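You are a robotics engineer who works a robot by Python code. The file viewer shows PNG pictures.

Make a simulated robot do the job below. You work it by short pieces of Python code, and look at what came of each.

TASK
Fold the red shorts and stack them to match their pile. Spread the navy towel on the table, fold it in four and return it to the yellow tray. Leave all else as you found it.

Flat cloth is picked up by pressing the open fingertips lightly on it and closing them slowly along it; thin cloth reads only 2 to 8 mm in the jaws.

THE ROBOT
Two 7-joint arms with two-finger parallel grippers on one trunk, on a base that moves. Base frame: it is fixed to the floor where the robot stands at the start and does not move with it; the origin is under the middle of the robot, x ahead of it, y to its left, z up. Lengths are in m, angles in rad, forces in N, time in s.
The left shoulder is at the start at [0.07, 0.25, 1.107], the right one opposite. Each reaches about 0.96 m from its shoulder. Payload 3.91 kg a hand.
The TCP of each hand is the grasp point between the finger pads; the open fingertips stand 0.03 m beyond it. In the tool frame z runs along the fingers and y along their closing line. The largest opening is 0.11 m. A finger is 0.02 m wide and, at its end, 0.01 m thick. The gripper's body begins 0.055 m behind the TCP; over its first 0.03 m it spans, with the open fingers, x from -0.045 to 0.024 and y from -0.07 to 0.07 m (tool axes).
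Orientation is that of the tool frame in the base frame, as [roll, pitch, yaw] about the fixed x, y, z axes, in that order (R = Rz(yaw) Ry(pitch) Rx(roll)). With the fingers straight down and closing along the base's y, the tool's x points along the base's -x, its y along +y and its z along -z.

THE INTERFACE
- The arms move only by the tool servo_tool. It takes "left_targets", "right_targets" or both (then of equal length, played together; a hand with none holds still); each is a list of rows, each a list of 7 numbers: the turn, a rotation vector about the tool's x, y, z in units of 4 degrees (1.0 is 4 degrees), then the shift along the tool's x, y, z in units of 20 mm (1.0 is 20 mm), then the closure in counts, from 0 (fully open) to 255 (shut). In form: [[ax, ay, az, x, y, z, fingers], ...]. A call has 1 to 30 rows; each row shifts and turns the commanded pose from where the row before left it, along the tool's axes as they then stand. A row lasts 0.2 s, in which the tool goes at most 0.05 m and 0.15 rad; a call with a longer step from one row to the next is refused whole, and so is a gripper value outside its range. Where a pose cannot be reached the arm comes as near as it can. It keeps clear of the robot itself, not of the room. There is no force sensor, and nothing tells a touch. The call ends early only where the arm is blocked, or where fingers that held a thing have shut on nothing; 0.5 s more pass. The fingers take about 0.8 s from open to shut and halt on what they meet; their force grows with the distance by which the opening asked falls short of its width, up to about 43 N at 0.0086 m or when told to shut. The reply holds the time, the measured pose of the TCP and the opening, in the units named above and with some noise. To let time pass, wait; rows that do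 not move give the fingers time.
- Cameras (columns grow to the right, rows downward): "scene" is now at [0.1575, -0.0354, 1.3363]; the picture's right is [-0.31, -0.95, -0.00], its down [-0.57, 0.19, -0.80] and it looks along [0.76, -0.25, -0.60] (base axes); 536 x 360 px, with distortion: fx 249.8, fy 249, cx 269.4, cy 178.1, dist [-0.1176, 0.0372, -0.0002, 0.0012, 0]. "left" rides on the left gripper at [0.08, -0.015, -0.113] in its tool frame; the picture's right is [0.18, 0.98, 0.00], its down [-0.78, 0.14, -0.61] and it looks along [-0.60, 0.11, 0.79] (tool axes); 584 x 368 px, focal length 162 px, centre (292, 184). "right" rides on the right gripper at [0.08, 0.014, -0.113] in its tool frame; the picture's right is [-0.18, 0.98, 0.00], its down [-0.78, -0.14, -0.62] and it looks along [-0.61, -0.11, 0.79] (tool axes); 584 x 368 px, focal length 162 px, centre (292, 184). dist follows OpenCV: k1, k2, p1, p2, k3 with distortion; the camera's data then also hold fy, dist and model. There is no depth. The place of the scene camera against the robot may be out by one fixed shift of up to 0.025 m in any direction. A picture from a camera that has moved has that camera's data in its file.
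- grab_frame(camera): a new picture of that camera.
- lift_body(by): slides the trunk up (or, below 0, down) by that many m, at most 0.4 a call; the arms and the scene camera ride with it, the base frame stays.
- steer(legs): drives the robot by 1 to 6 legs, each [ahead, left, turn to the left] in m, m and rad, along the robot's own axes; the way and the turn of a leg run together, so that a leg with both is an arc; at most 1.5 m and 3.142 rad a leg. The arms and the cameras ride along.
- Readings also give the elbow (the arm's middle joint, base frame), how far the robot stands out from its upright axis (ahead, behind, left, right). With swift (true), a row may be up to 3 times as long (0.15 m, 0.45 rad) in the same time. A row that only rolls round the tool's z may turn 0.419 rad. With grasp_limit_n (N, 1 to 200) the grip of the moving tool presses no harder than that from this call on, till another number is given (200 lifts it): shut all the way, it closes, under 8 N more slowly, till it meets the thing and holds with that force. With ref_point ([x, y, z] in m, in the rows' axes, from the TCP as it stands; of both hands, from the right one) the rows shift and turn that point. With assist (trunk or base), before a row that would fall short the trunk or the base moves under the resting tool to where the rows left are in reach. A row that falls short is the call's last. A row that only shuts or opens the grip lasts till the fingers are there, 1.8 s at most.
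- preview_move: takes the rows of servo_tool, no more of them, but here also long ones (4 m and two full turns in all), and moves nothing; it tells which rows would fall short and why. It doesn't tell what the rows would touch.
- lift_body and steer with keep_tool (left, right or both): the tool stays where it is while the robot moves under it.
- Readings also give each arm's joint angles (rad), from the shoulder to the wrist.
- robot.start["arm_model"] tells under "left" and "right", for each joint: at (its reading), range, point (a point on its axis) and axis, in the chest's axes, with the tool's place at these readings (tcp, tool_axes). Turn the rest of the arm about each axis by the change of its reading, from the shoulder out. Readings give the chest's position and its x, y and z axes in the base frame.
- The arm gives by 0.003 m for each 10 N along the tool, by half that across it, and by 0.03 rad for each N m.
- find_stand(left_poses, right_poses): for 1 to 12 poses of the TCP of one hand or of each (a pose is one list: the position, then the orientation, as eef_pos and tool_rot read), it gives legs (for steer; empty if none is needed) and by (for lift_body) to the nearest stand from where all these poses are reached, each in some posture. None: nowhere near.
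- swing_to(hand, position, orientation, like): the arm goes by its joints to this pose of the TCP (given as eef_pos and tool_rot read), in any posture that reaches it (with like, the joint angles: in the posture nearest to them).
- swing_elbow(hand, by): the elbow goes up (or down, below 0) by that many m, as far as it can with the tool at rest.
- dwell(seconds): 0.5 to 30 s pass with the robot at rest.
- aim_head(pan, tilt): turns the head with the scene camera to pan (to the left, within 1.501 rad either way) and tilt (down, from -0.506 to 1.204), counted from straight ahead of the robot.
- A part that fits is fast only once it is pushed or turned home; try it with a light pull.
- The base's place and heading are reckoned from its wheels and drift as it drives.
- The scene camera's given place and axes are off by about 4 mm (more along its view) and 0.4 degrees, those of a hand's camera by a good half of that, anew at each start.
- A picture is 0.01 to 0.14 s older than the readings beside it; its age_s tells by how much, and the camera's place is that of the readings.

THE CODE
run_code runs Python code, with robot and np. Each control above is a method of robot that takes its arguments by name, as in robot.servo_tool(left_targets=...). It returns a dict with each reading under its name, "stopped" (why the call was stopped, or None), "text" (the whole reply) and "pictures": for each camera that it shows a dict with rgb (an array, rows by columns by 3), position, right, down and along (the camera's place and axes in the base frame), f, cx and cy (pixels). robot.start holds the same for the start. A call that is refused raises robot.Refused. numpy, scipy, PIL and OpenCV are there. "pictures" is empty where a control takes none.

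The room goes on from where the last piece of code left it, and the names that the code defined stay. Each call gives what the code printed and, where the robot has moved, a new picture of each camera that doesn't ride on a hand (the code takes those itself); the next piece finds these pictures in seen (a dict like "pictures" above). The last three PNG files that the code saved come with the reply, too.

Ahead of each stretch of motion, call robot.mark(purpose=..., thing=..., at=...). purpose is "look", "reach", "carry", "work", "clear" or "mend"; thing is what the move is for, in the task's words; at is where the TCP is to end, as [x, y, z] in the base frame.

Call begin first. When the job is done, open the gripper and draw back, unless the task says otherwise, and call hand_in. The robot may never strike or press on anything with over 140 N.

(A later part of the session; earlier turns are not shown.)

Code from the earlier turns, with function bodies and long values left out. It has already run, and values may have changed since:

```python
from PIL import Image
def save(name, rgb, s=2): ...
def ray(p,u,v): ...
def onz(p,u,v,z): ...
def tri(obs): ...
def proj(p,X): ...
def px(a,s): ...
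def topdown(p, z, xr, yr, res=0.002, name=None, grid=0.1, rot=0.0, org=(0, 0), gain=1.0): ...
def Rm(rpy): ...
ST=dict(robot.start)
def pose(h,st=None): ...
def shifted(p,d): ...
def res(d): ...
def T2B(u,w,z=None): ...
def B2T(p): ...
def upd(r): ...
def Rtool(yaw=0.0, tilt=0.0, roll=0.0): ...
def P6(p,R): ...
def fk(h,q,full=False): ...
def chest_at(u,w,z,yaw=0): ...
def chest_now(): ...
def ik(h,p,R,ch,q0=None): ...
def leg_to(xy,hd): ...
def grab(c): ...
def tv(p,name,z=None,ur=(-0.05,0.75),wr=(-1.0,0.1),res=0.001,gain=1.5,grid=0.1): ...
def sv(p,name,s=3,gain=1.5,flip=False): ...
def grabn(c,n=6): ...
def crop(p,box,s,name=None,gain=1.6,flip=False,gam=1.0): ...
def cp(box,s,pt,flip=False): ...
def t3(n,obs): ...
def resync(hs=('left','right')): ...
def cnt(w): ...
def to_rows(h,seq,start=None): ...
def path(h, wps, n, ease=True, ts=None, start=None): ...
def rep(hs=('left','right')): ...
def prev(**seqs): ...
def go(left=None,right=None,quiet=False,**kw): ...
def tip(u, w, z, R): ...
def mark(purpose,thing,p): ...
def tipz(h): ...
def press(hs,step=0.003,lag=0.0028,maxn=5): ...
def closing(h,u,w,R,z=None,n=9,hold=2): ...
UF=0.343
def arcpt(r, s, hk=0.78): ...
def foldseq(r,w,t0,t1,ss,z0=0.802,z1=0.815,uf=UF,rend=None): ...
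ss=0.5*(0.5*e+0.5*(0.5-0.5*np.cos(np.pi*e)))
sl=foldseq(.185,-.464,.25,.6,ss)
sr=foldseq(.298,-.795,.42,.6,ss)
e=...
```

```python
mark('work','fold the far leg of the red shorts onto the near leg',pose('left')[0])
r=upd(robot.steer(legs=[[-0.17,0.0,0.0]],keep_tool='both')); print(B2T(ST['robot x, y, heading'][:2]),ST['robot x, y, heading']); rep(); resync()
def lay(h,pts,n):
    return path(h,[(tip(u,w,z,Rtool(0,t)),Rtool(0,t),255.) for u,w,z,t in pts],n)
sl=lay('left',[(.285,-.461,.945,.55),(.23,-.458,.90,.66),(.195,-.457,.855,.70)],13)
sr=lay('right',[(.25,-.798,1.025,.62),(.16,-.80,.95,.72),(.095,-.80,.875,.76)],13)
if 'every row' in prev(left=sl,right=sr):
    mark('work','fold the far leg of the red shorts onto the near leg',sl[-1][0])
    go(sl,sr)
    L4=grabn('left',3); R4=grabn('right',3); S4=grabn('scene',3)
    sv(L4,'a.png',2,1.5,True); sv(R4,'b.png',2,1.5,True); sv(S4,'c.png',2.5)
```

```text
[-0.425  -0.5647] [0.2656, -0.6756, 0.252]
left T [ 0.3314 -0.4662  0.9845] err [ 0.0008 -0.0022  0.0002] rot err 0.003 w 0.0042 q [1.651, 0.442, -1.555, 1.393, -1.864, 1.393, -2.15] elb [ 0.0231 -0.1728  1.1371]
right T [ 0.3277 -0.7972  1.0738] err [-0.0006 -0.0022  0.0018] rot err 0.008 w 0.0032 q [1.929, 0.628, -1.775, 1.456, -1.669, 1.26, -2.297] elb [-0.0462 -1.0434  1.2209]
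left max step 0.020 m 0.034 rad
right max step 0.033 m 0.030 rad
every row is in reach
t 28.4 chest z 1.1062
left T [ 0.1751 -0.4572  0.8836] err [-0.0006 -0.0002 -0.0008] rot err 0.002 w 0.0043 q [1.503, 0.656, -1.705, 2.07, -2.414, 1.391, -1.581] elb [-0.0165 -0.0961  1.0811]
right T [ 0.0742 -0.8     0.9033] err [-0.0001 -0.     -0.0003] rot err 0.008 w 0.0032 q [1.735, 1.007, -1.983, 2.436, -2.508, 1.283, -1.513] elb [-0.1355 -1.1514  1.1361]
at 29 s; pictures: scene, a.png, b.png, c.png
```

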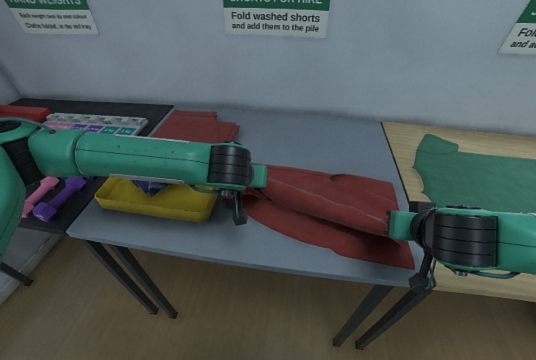

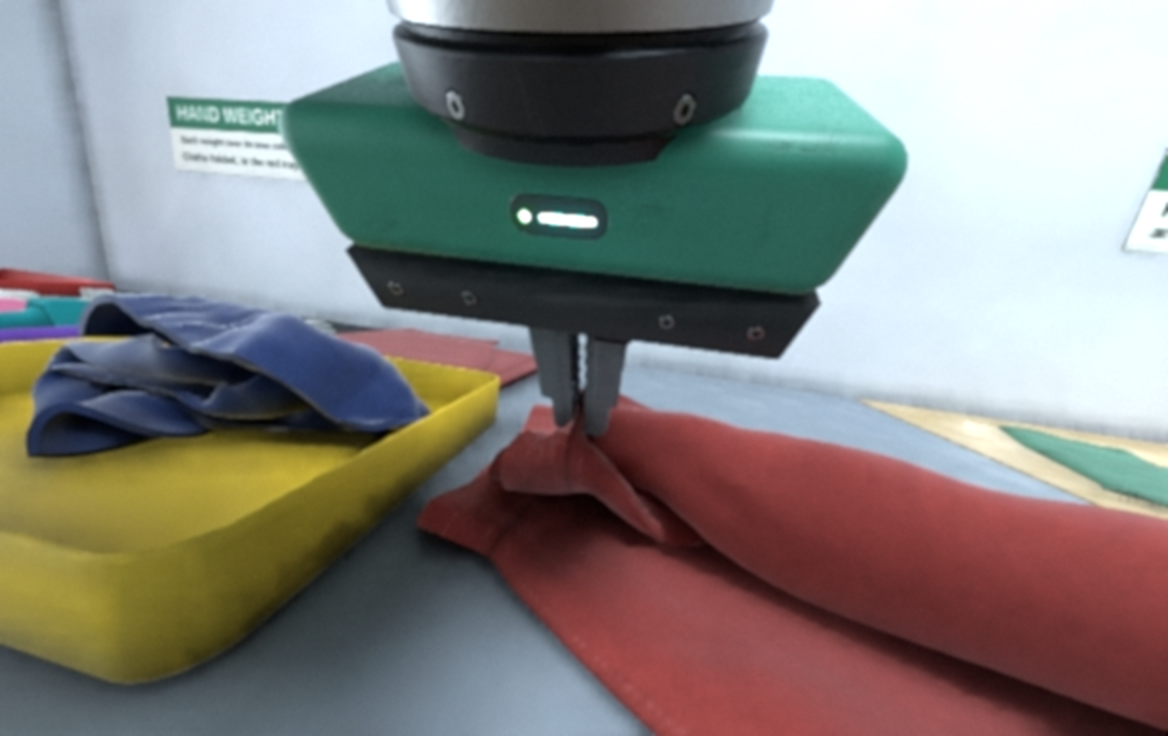

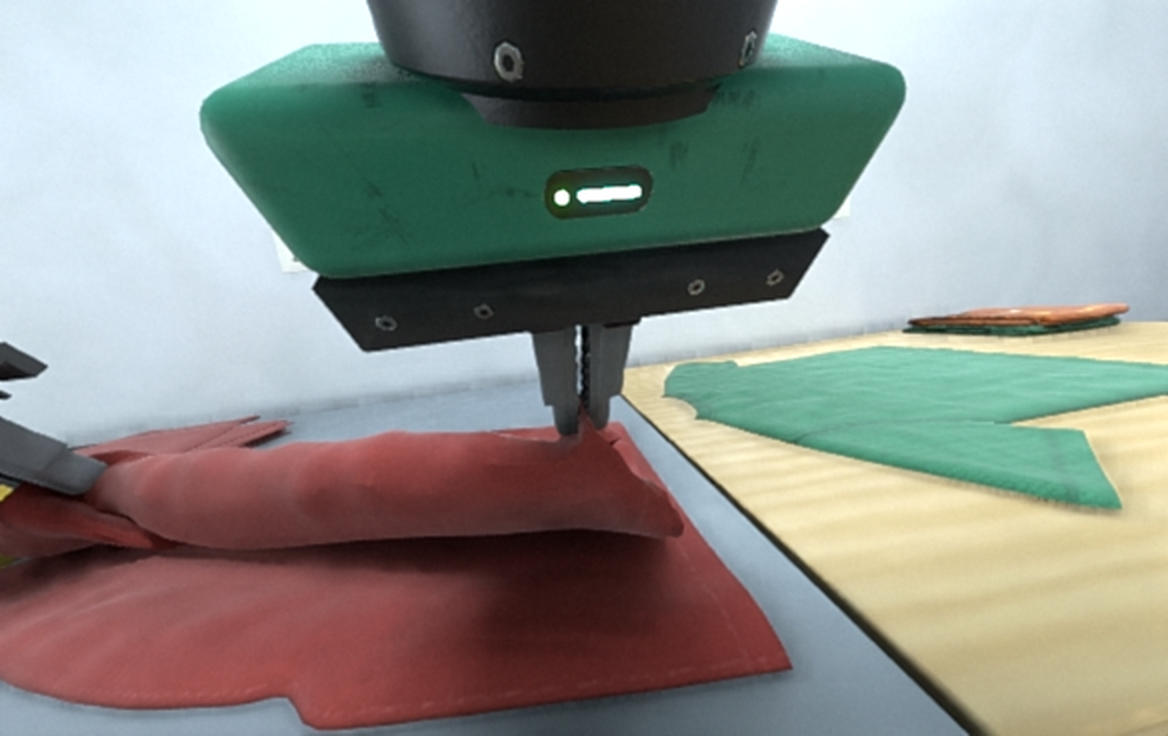

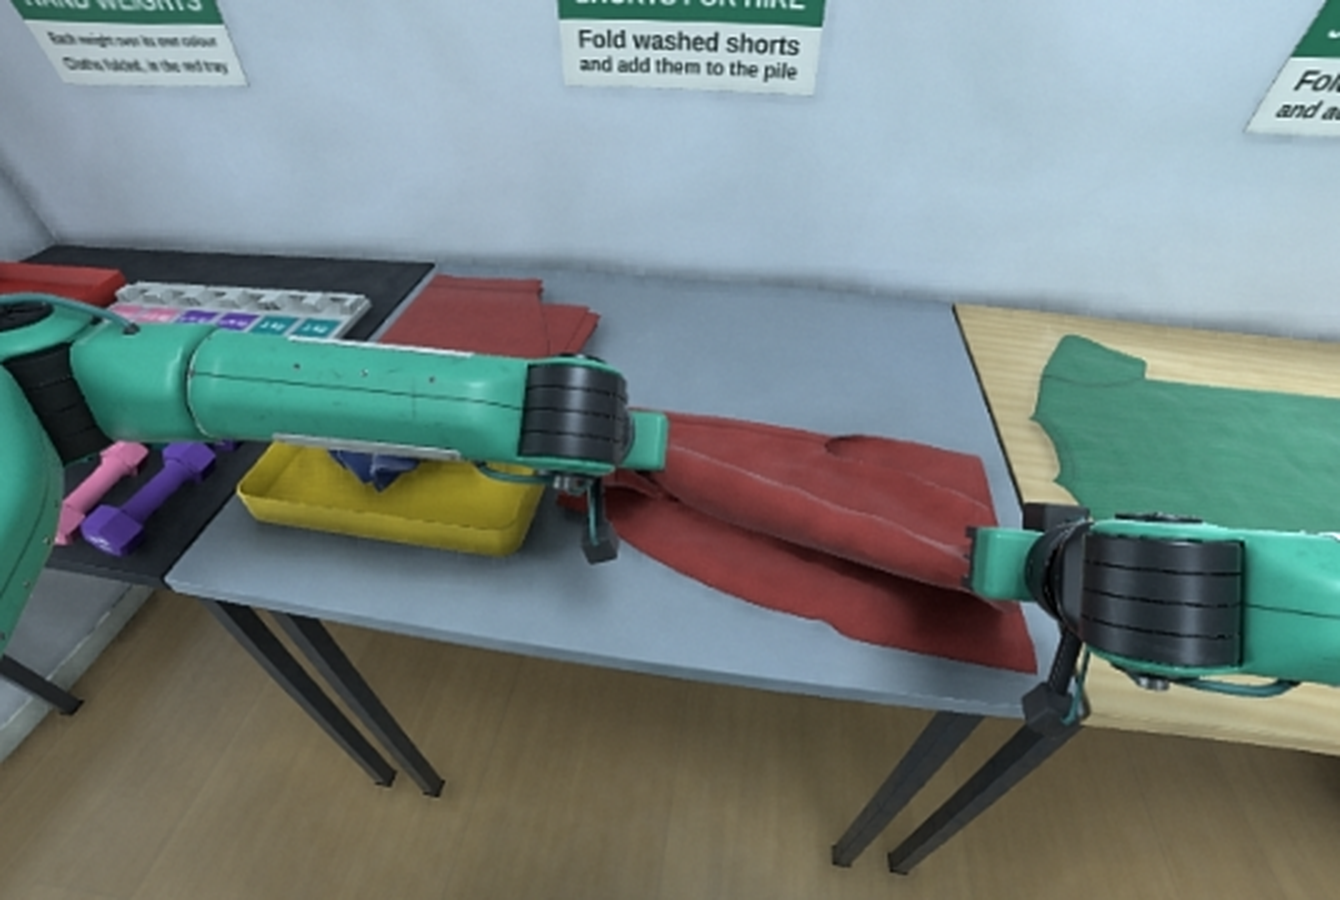

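```python
S4=grabn('scene',8)
tv(S4,'a.png',z=0.81,ur=(-0.05,0.72),wr=(-0.98,0.02),res=0.0008,grid=0.05,gain=1.8)
crop(S4,(220,150,430,280),7,'b.png',2.0);
```

```text
at 29 s; pictures: a.png, b.png
```

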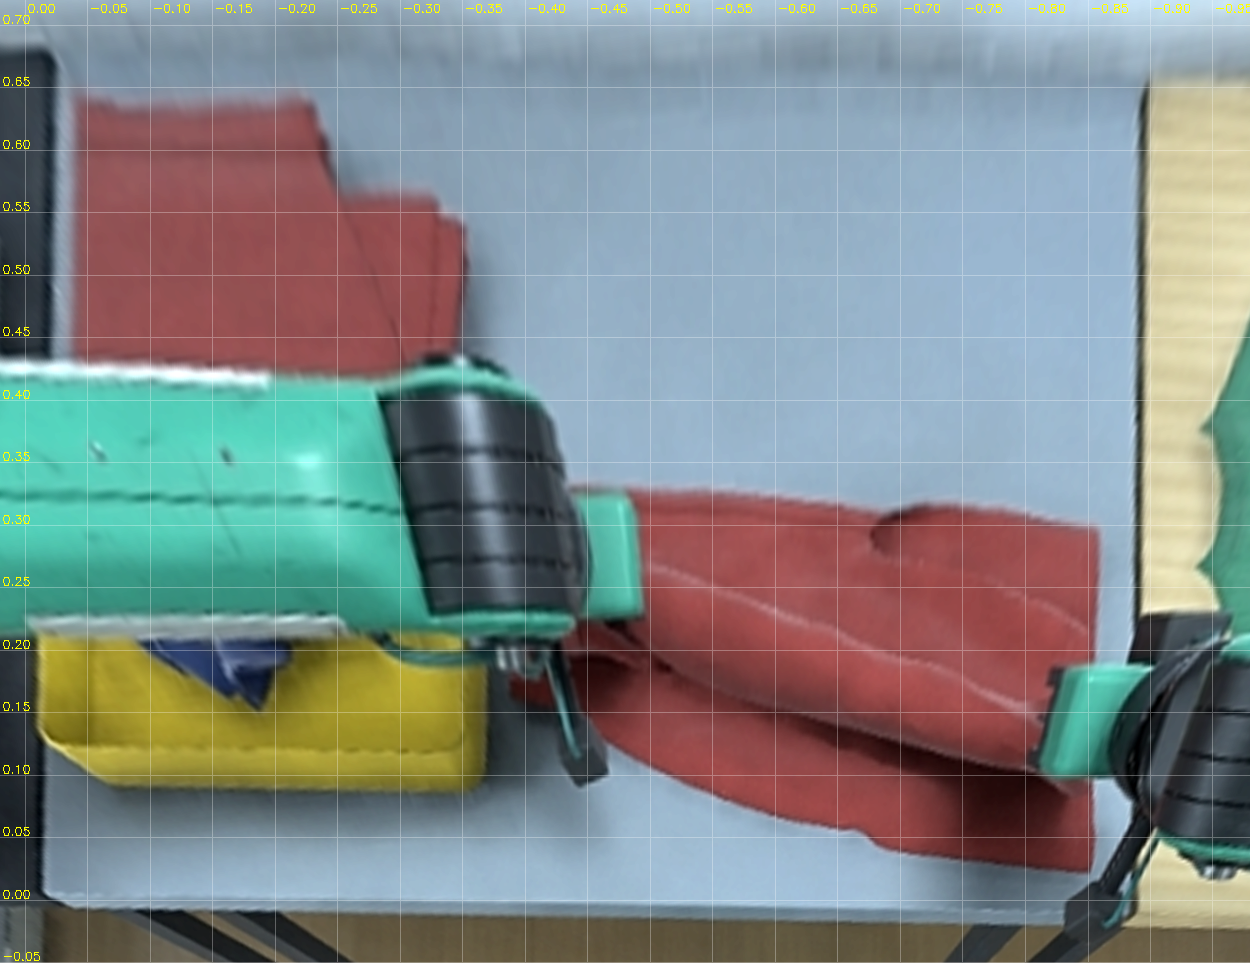

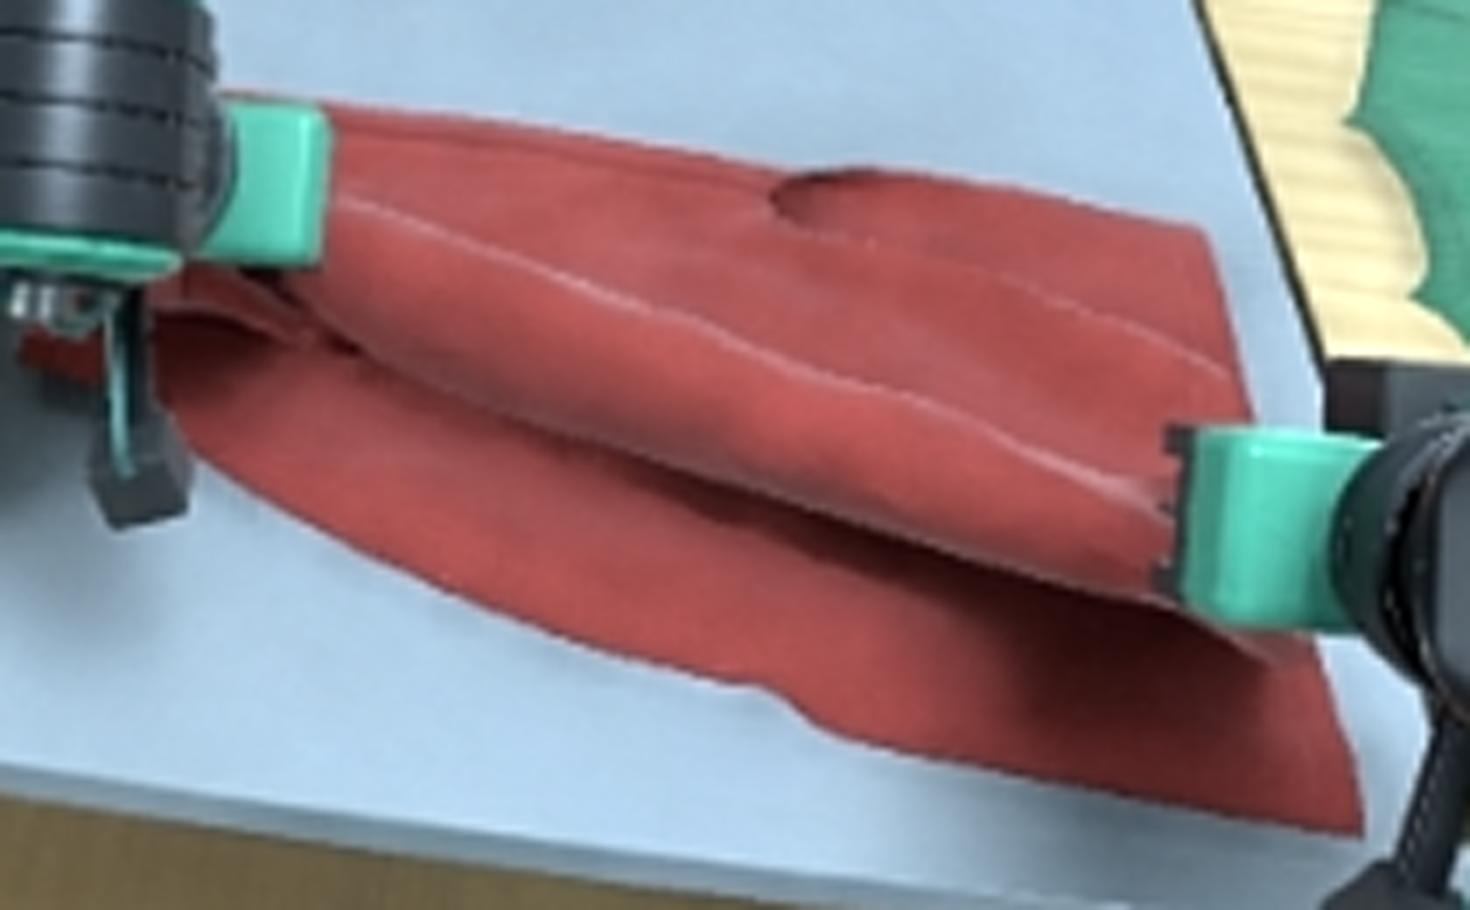

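```python
sl=lay('left',[(.25,-.457,.915,.74),(.335,-.458,.955,.78)],11)
sr=lay('right',[(.20,-.80,.985,.8),(.35,-.80,1.045,.85)],11)
if 'every row' in prev(left=sl,right=sr):
    mark('mend','top leg of the red shorts, dragged too far',sr[-1][0])
    go(sl,sr)
    L4=grabn('left',3); R4=grabn('right',3); S4=grabn('scene',5)
    sv(L4,'a.png',2,1.5,True); sv(R4,'b.png',2,1.5,True); crop(S4,(180,90,460,290),5,'c.png',1.9)
```

```text
left max step 0.020 m 0.010 rad
right max step 0.035 m 0.011 rad
every row is in reach
t 31.3 chest z 1.1065
left T [ 0.3141 -0.4579  0.9833] err [ 0.0002  0.0001 -0.0001] rot err 0.003 w 0.0042 q [1.63, 0.562, -1.613, 1.688, -2.262, 1.26, -1.873] elb [ 0.0034 -0.1286  1.1269]
right T [ 0.3273 -0.7991  1.0729] err [-0.0002  0.0009  0.0006] rot err 0.004 w 0.0032 q [1.915, 0.728, -1.808, 1.676, -2.058, 1.061, -2.033] elb [-0.0663 -1.0752  1.207 ]
at 32 s; pictures: scene, a.png, b.png, c.png
```

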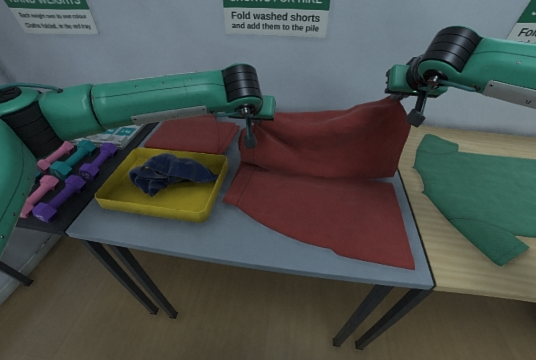

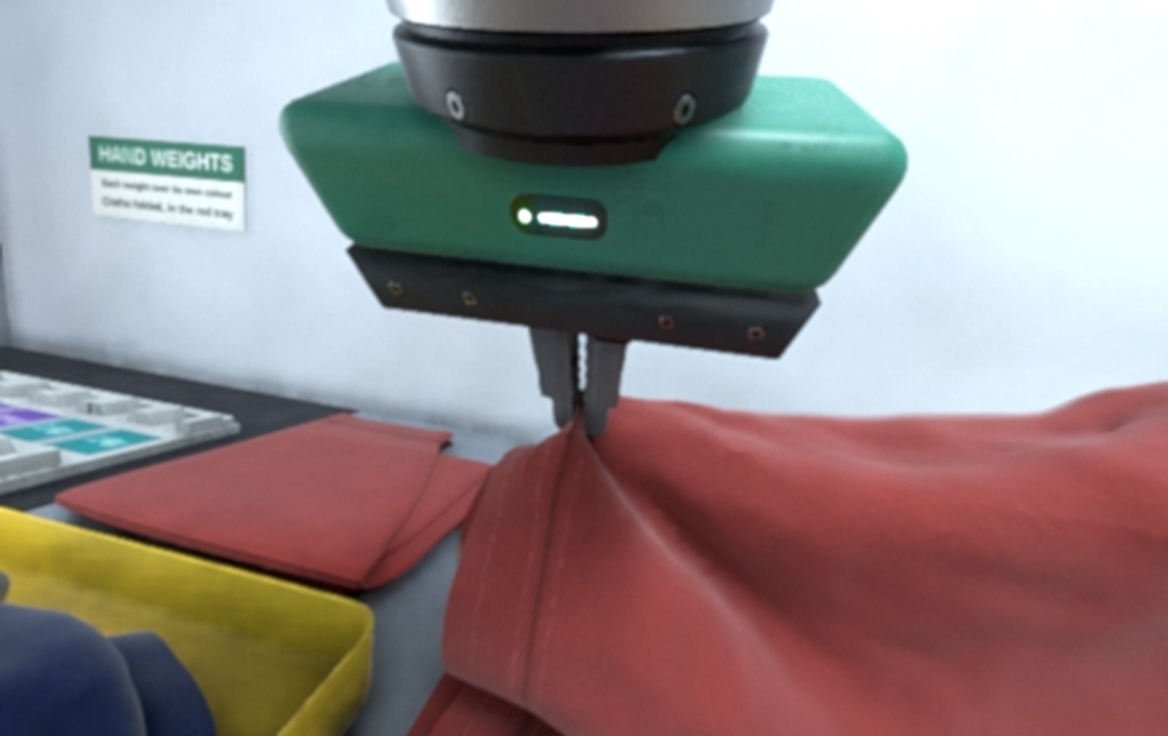

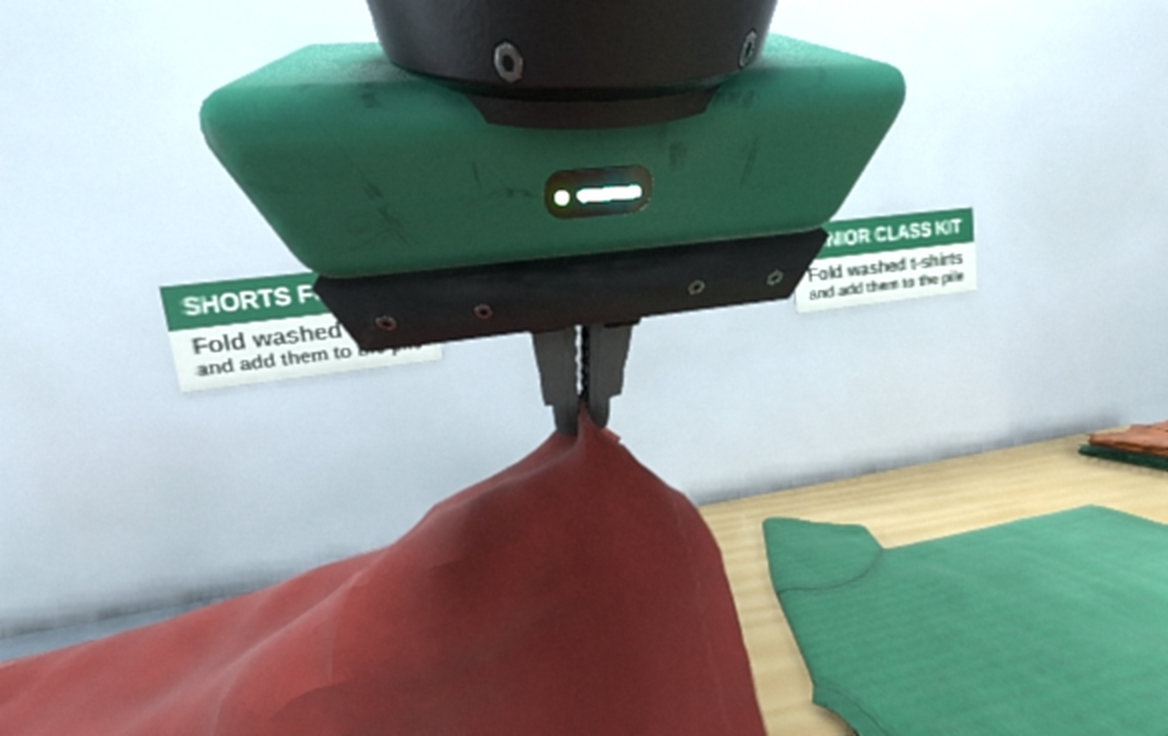

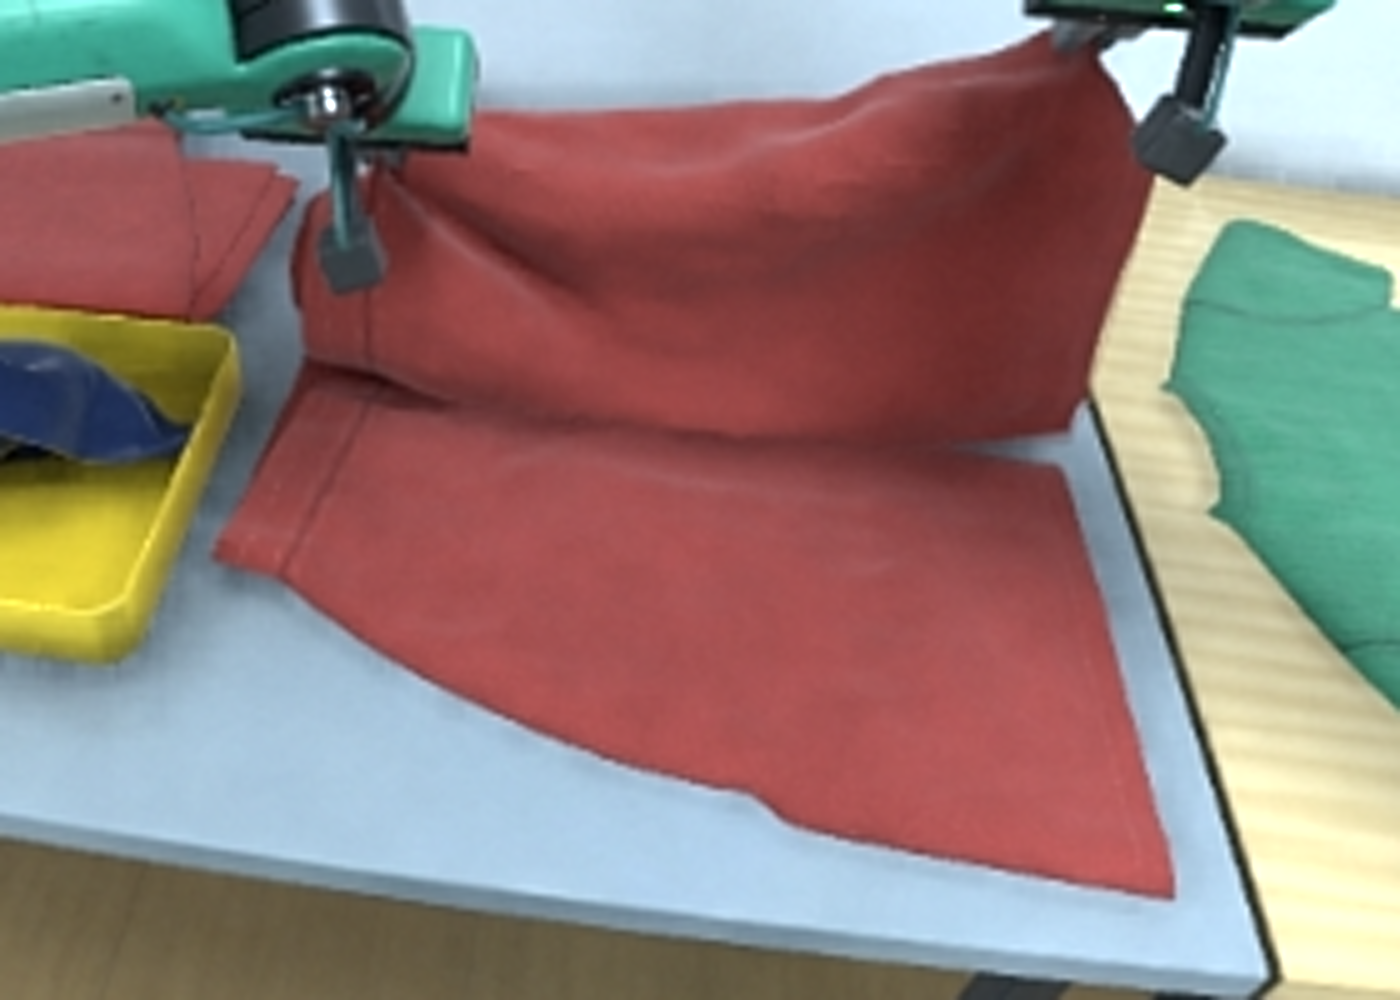

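```python
for tl,tr in ((1.25,1.3),(1.15,1.2),(1.1,1.1),(1.0,1.0)):
    sl=lay('left',[(.28,-.457,.928,(tl+.78)/2+.05),(.218,-.456,.872,tl)],14)
    sr=lay('right',[(.27,-.801,1.0,tr-.17),(.20,-.802,.94,tr-.05),(.15,-.802,.88,tr)],14)
    print(tl,tr); prev(left=sl,right=sr)
```

```text
1.25 1.3
left max step 0.015 m 0.052 rad
right max step 0.026 m 0.065 rad
left hand would fall short: row 14 (row 14: joint 3, 5 at its end (1 is at the shoulder); short by 0.008 m and 0.017 rad; another posture of the arm reaches the last pose; with assist the robot looks for a place from which the rows are in reach)
right hand would fall short: row 8, 9, 10, 11, 12, 13, 14 (row 8: joint 5 at its end (1 is at the shoulder); short by 0.01 m and 0.017 rad; another posture of the arm reaches the last pose; with assist the robot looks for a place from which the rows are in reach)
1.15 1.2
left max step 0.014 m 0.047 rad
right max step 0.025 m 0.043 rad
right hand would fall short: row 10, 11, 12, 13, 14 (row 10: joint 5 at its end (1 is at the shoulder); short by 0.02 m and 0.017 rad; another posture of the arm reaches the last pose; with assist the robot looks for a place from which the rows are in reach)
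1.1 1.1
left max step 0.014 m 0.044 rad
right max step 0.025 m 0.032 rad
right hand would fall short: row 12, 13, 14 (row 12: joint 5 at its end (1 is at the shoulder); short by 0.014 m and 0.017 rad; another posture of the arm reaches the last pose; with assist the robot looks for a place from which the rows are in reach)
1.0 1.0
left max step 0.014 m 0.033 rad
right max step 0.025 m 0.031 rad
every row is in reach
at 34 s; pictures: scene
```

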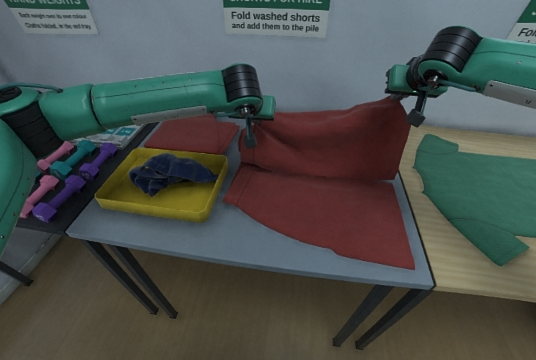

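```python
sl=lay('left',[(.28,-.457,.928,1.02),(.218,-.456,.872,1.15)],14)
sr=lay('right',[(.27,-.801,1.0,.98),(.20,-.802,.94,1.02),(.15,-.802,.88,1.0)],14)
if 'every row' in prev(left=sl,right=sr):
    mark('work','fold the far leg of the red shorts onto the near leg',sr[-1][0])
    go(sl,sr)
    L4=grabn('left',3); R4=grabn('right',3); S4=grabn('scene',6)
    sv(L4,'a.png',2,1.5,True); sv(R4,'b.png',2,1.5,True); tv(S4,'c.png',z=0.81,ur=(-0.05,0.5),wr=(-0.98,-0.25),res=0.0006,grid=0.05,gain=1.8)
```

```text
left max step 0.014 m 0.048 rad
right max step 0.025 m 0.031 rad
every row is in reach
t 37.7 chest z 1.1053
left T [ 0.191  -0.4564  0.893 ] err [ 0.0004 -0.0004 -0.0004] rot err 0.005 w 0.0042 q [1.899, 0.426, -2.356, 2.128, -2.855, 1.342, -0.904] elb [ 0.0085 -0.1731  1.2119]
right T [ 0.1253 -0.8023  0.905 ] err [ 0.0005 -0.0003  0.0004] rot err 0.001 w 0.0032 q [1.642, 0.986, -1.983, 2.354, -2.848, 1.26, -1.436] elb [-0.127  -1.1463  1.1149]
at 38 s; pictures: scene, a.png, b.png, c.png
```

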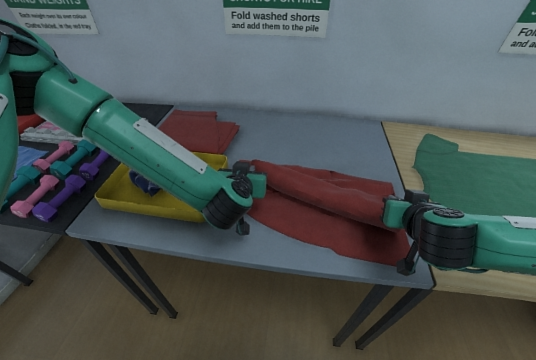

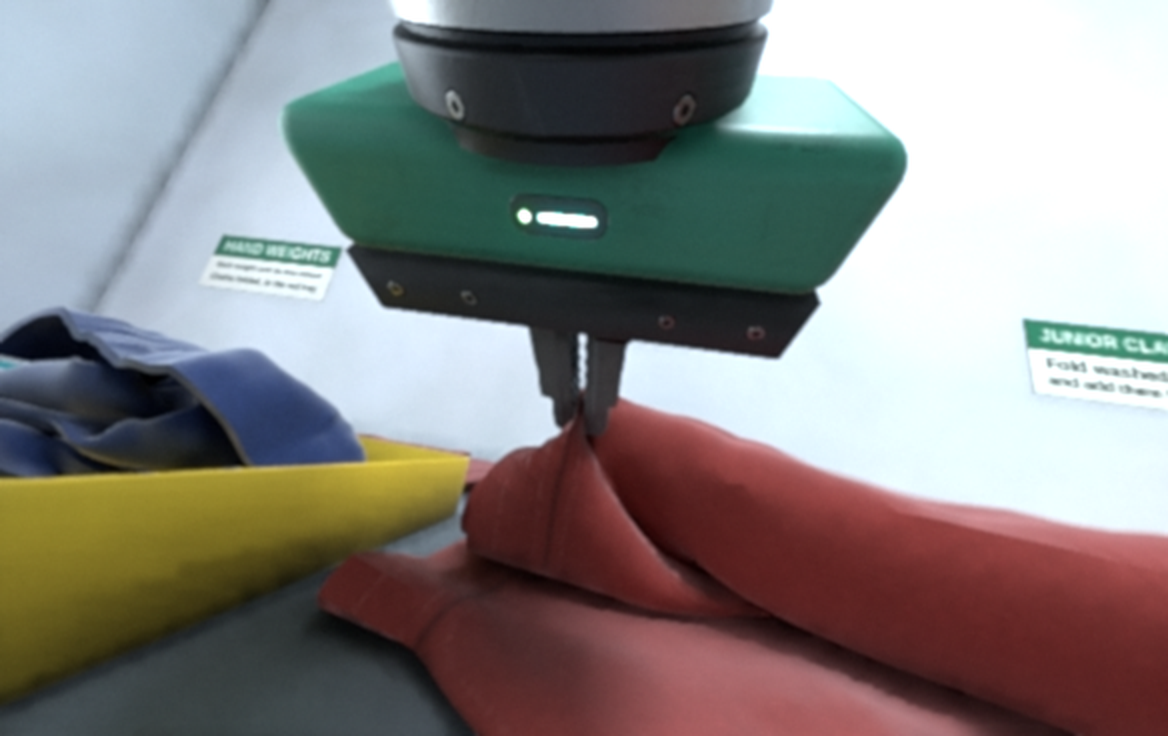

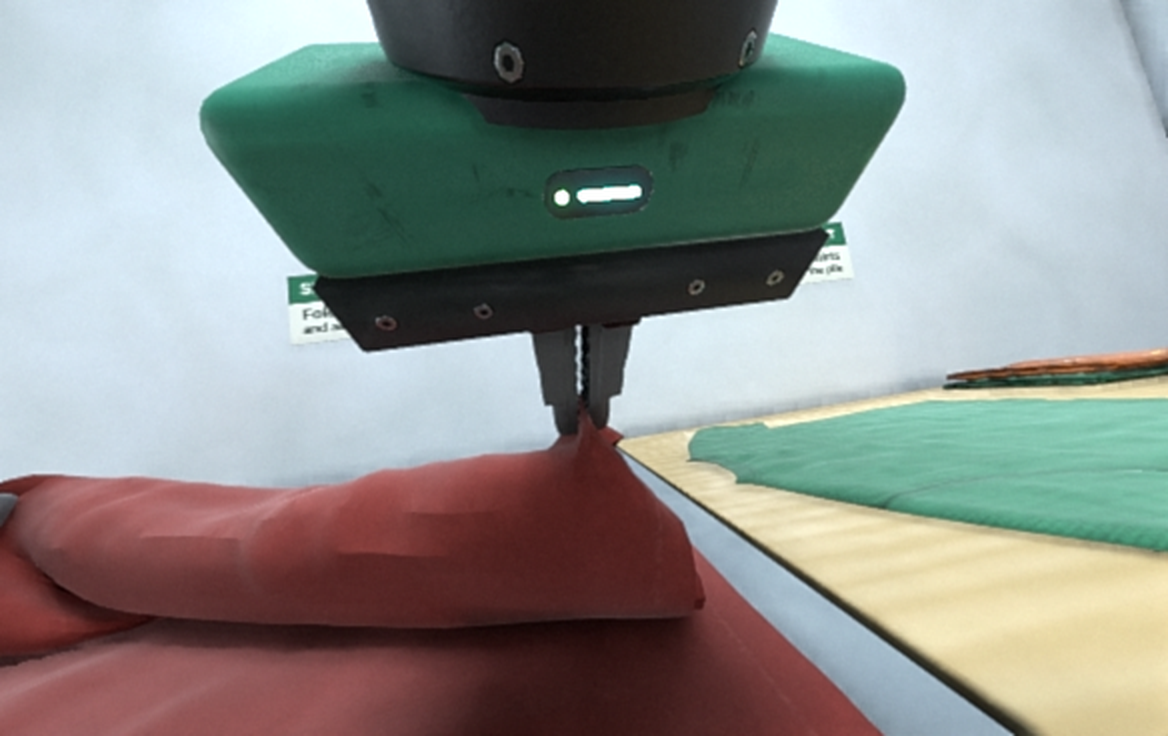

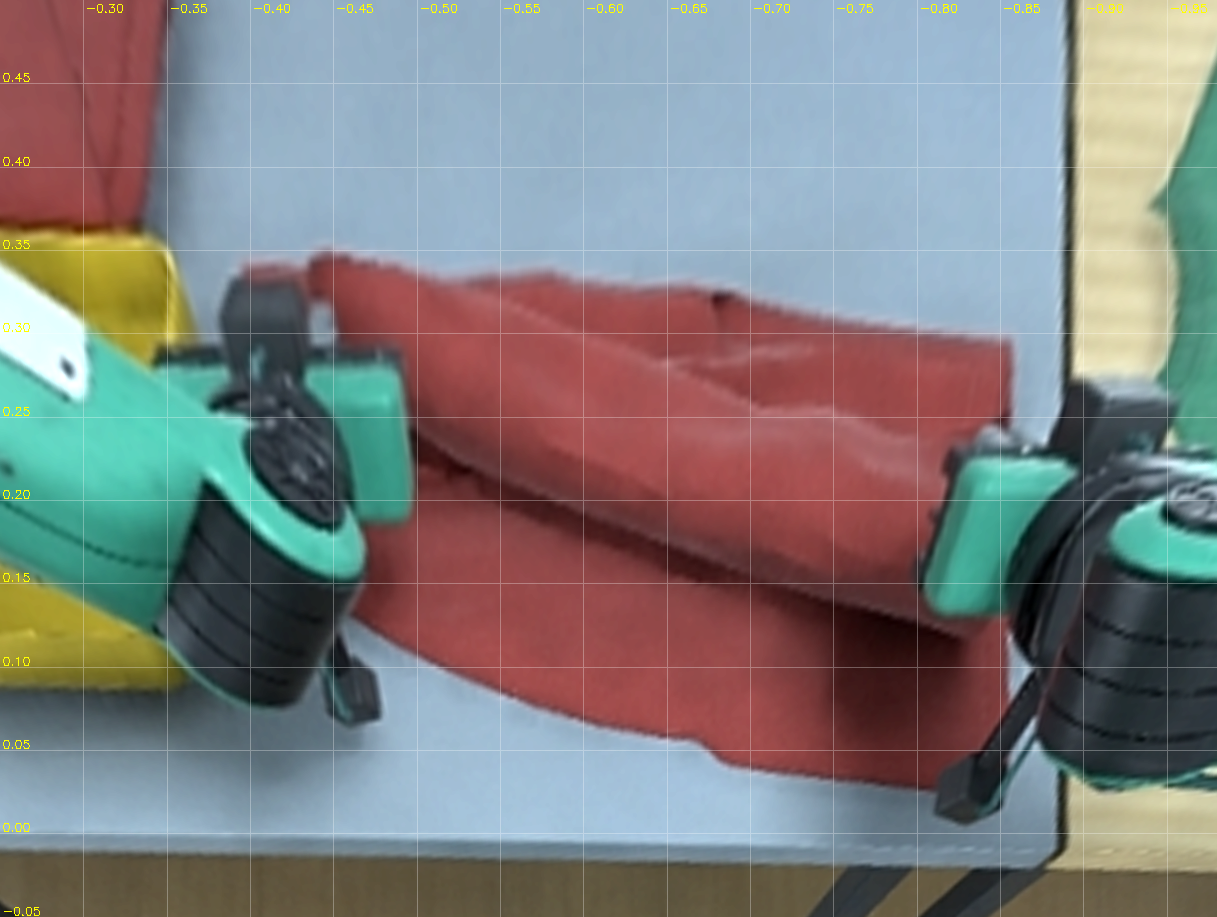

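```python
def wp(u,w,z,R,wd): return (tip(u,w,z,R),R,cnt(wd))
def T(t,yaw=0,roll=0): return Rtool(yaw,t,roll)
sl=[wp(.211,-.456,.869,T(1.13),0),wp(.198,-.456,.866,T(1.1),.02),wp(.18,-.456,.868,T(1.05),.045),wp(.165,-.456,.878,T(1.0),.06),wp(.155,-.456,.895,T(.92),.06),wp(.15,-.456,.91,T(.85),.06)]
sr=[wp(.142,-.802,.876,T(.98),0),wp(.126,-.802,.872,T(.94),.02),wp(.108,-.802,.872,T(.88),.045),wp(.097,-.802,.882,T(.82),.06),wp(.092,-.802,.898,T(.76),.06),wp(.09,-.802,.912,T(.7),.06)]
if 'every row' in prev(left=sl,right=sr):
    mark('clear','red shorts',sr[-1][0])
    go(sl,sr)
    L4=grabn('left',3); R4=grabn('right',3); S4=grabn('scene',6)
    sv(L4,'a.png',2,1.5,True); sv(R4,'b.png',2,1.5,True); tv(S4,'c.png',z=0.81,ur=(-0.05,0.5),wr=(-0.98,-0.25),res=0.0006,grid=0.05,gain=1.8)
```

```text
left max step 0.020 m 0.080 rad
right max step 0.017 m 0.060 rad
every row is in reach
t 40.4 chest z 1.107
left T [ 0.1276 -0.4558  0.9372] err [ 0.0002  0.0002 -0.0001] rot err 0.003 w 0.0603 q [2.07, 0.503, -2.25, 2.279, -2.409, 1.223, -1.08] elb [-0.0253 -0.1457  1.2679]
right T [ 0.0716 -0.8013  0.9406] err [ 0.0009  0.0007 -0.0008] rot err 0.002 w 0.0603 q [1.813, 1.023, -1.911, 2.438, -2.307, 1.309, -1.599] elb [-0.1437 -1.1545  1.1552]
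at 40 s; pictures: scene, a.png, b.png, c.png
```

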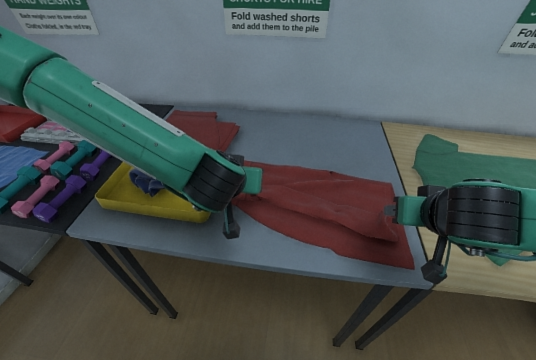

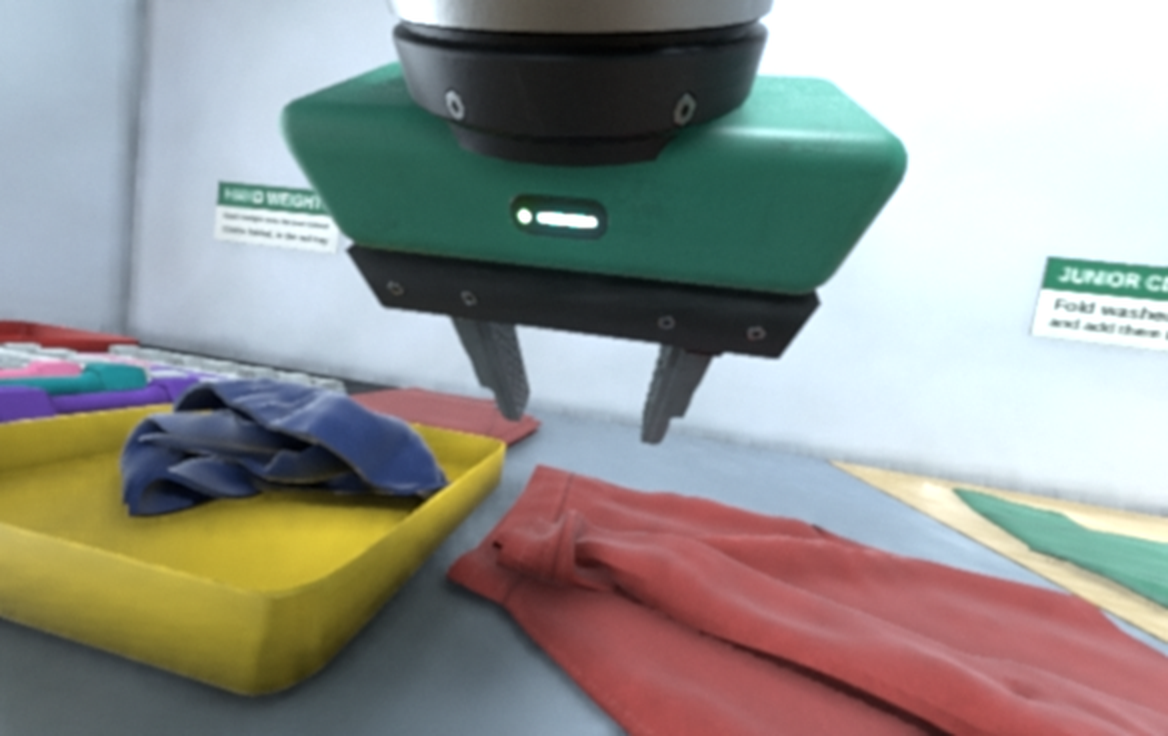

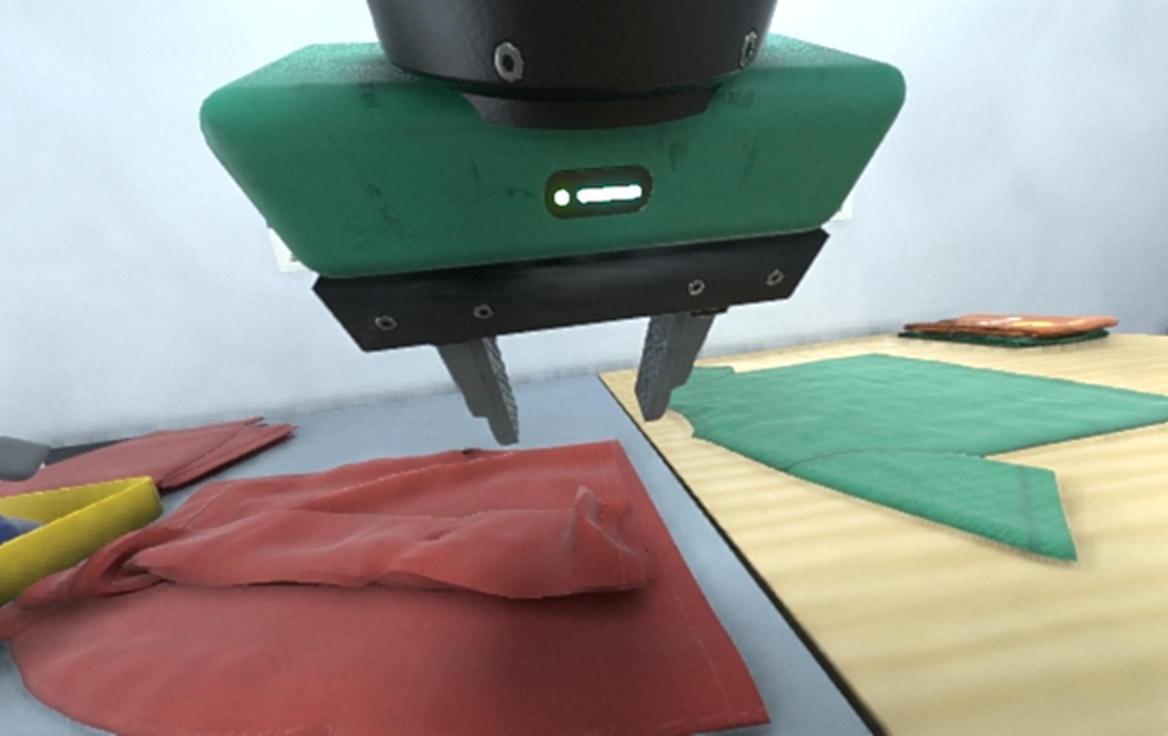

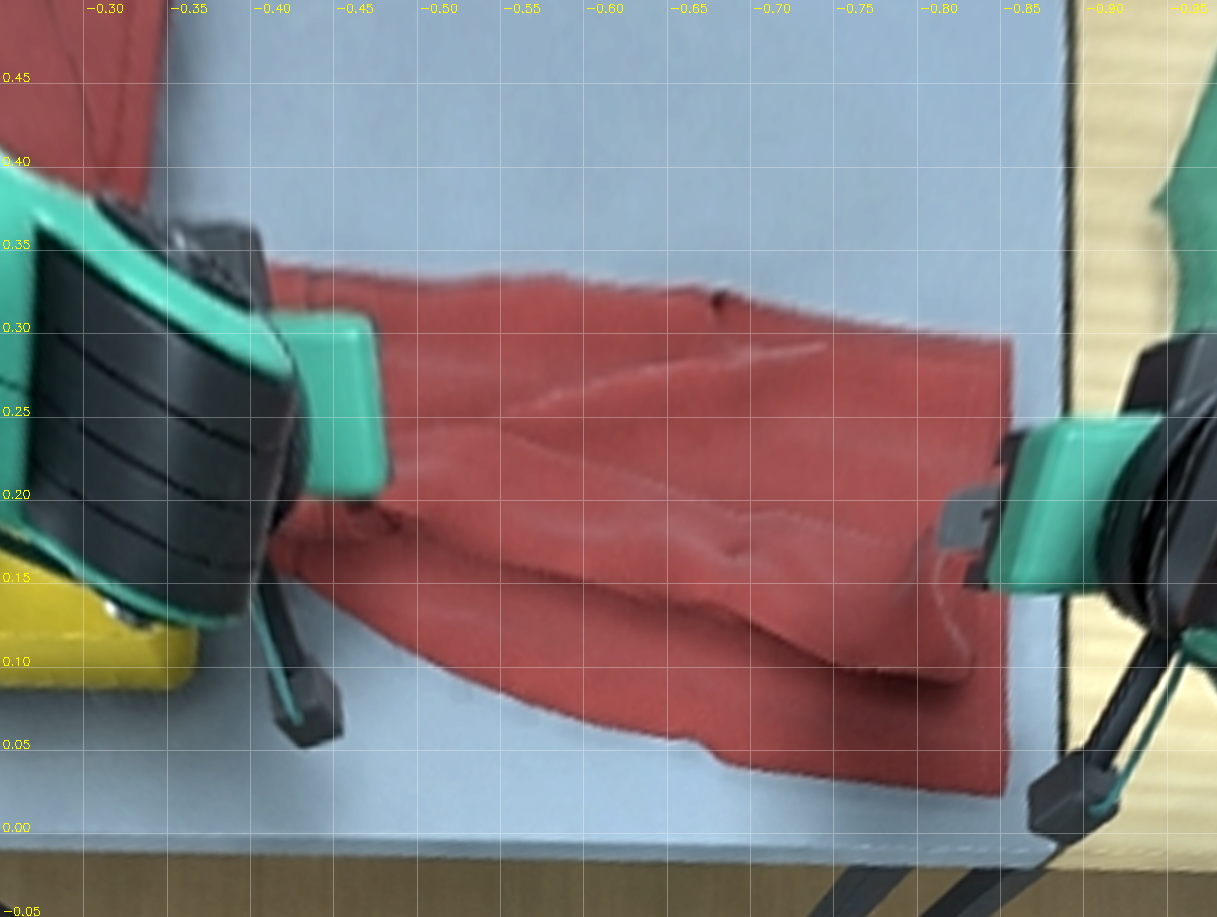

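```python
L4=grabn('left',8); R4=grabn('right',8)
def enh(a,lo=None,hi=None):
    g=np.asarray(a,np.float32); m=(g[...,0]>g[...,1]*1.35)
    v=g.mean(2); lo,hi=np.percentile(v[m],[1,99.5])
    return np.clip((g-lo*0.7)/(hi*1.35-lo*0.7)*255,0,255).astype(np.uint8)
b1=(0,0,380,150); b2=(190,0,584,170)
Image.fromarray(enh(crop(L4,b1,4,None,1.0,True))).save('a.png')
Image.fromarray(enh(crop(R4,b2,4,None,1.0,True))).save('b.png')
a=tv(L4,None,z=0.812,ur=(0,0.4),wr=(-0.9,-0.35),res=0.0008,gain=1.0); c=tv(R4,None,z=0.812,ur=(0,0.4),wr=(-0.9,-0.35),res=0.0008,gain=1.0)
Image.fromarray(np.hstack([enh(a),enh(c)])).save('c.png')
```

```text
at 40 s; pictures: a.png, b.png, c.png
```

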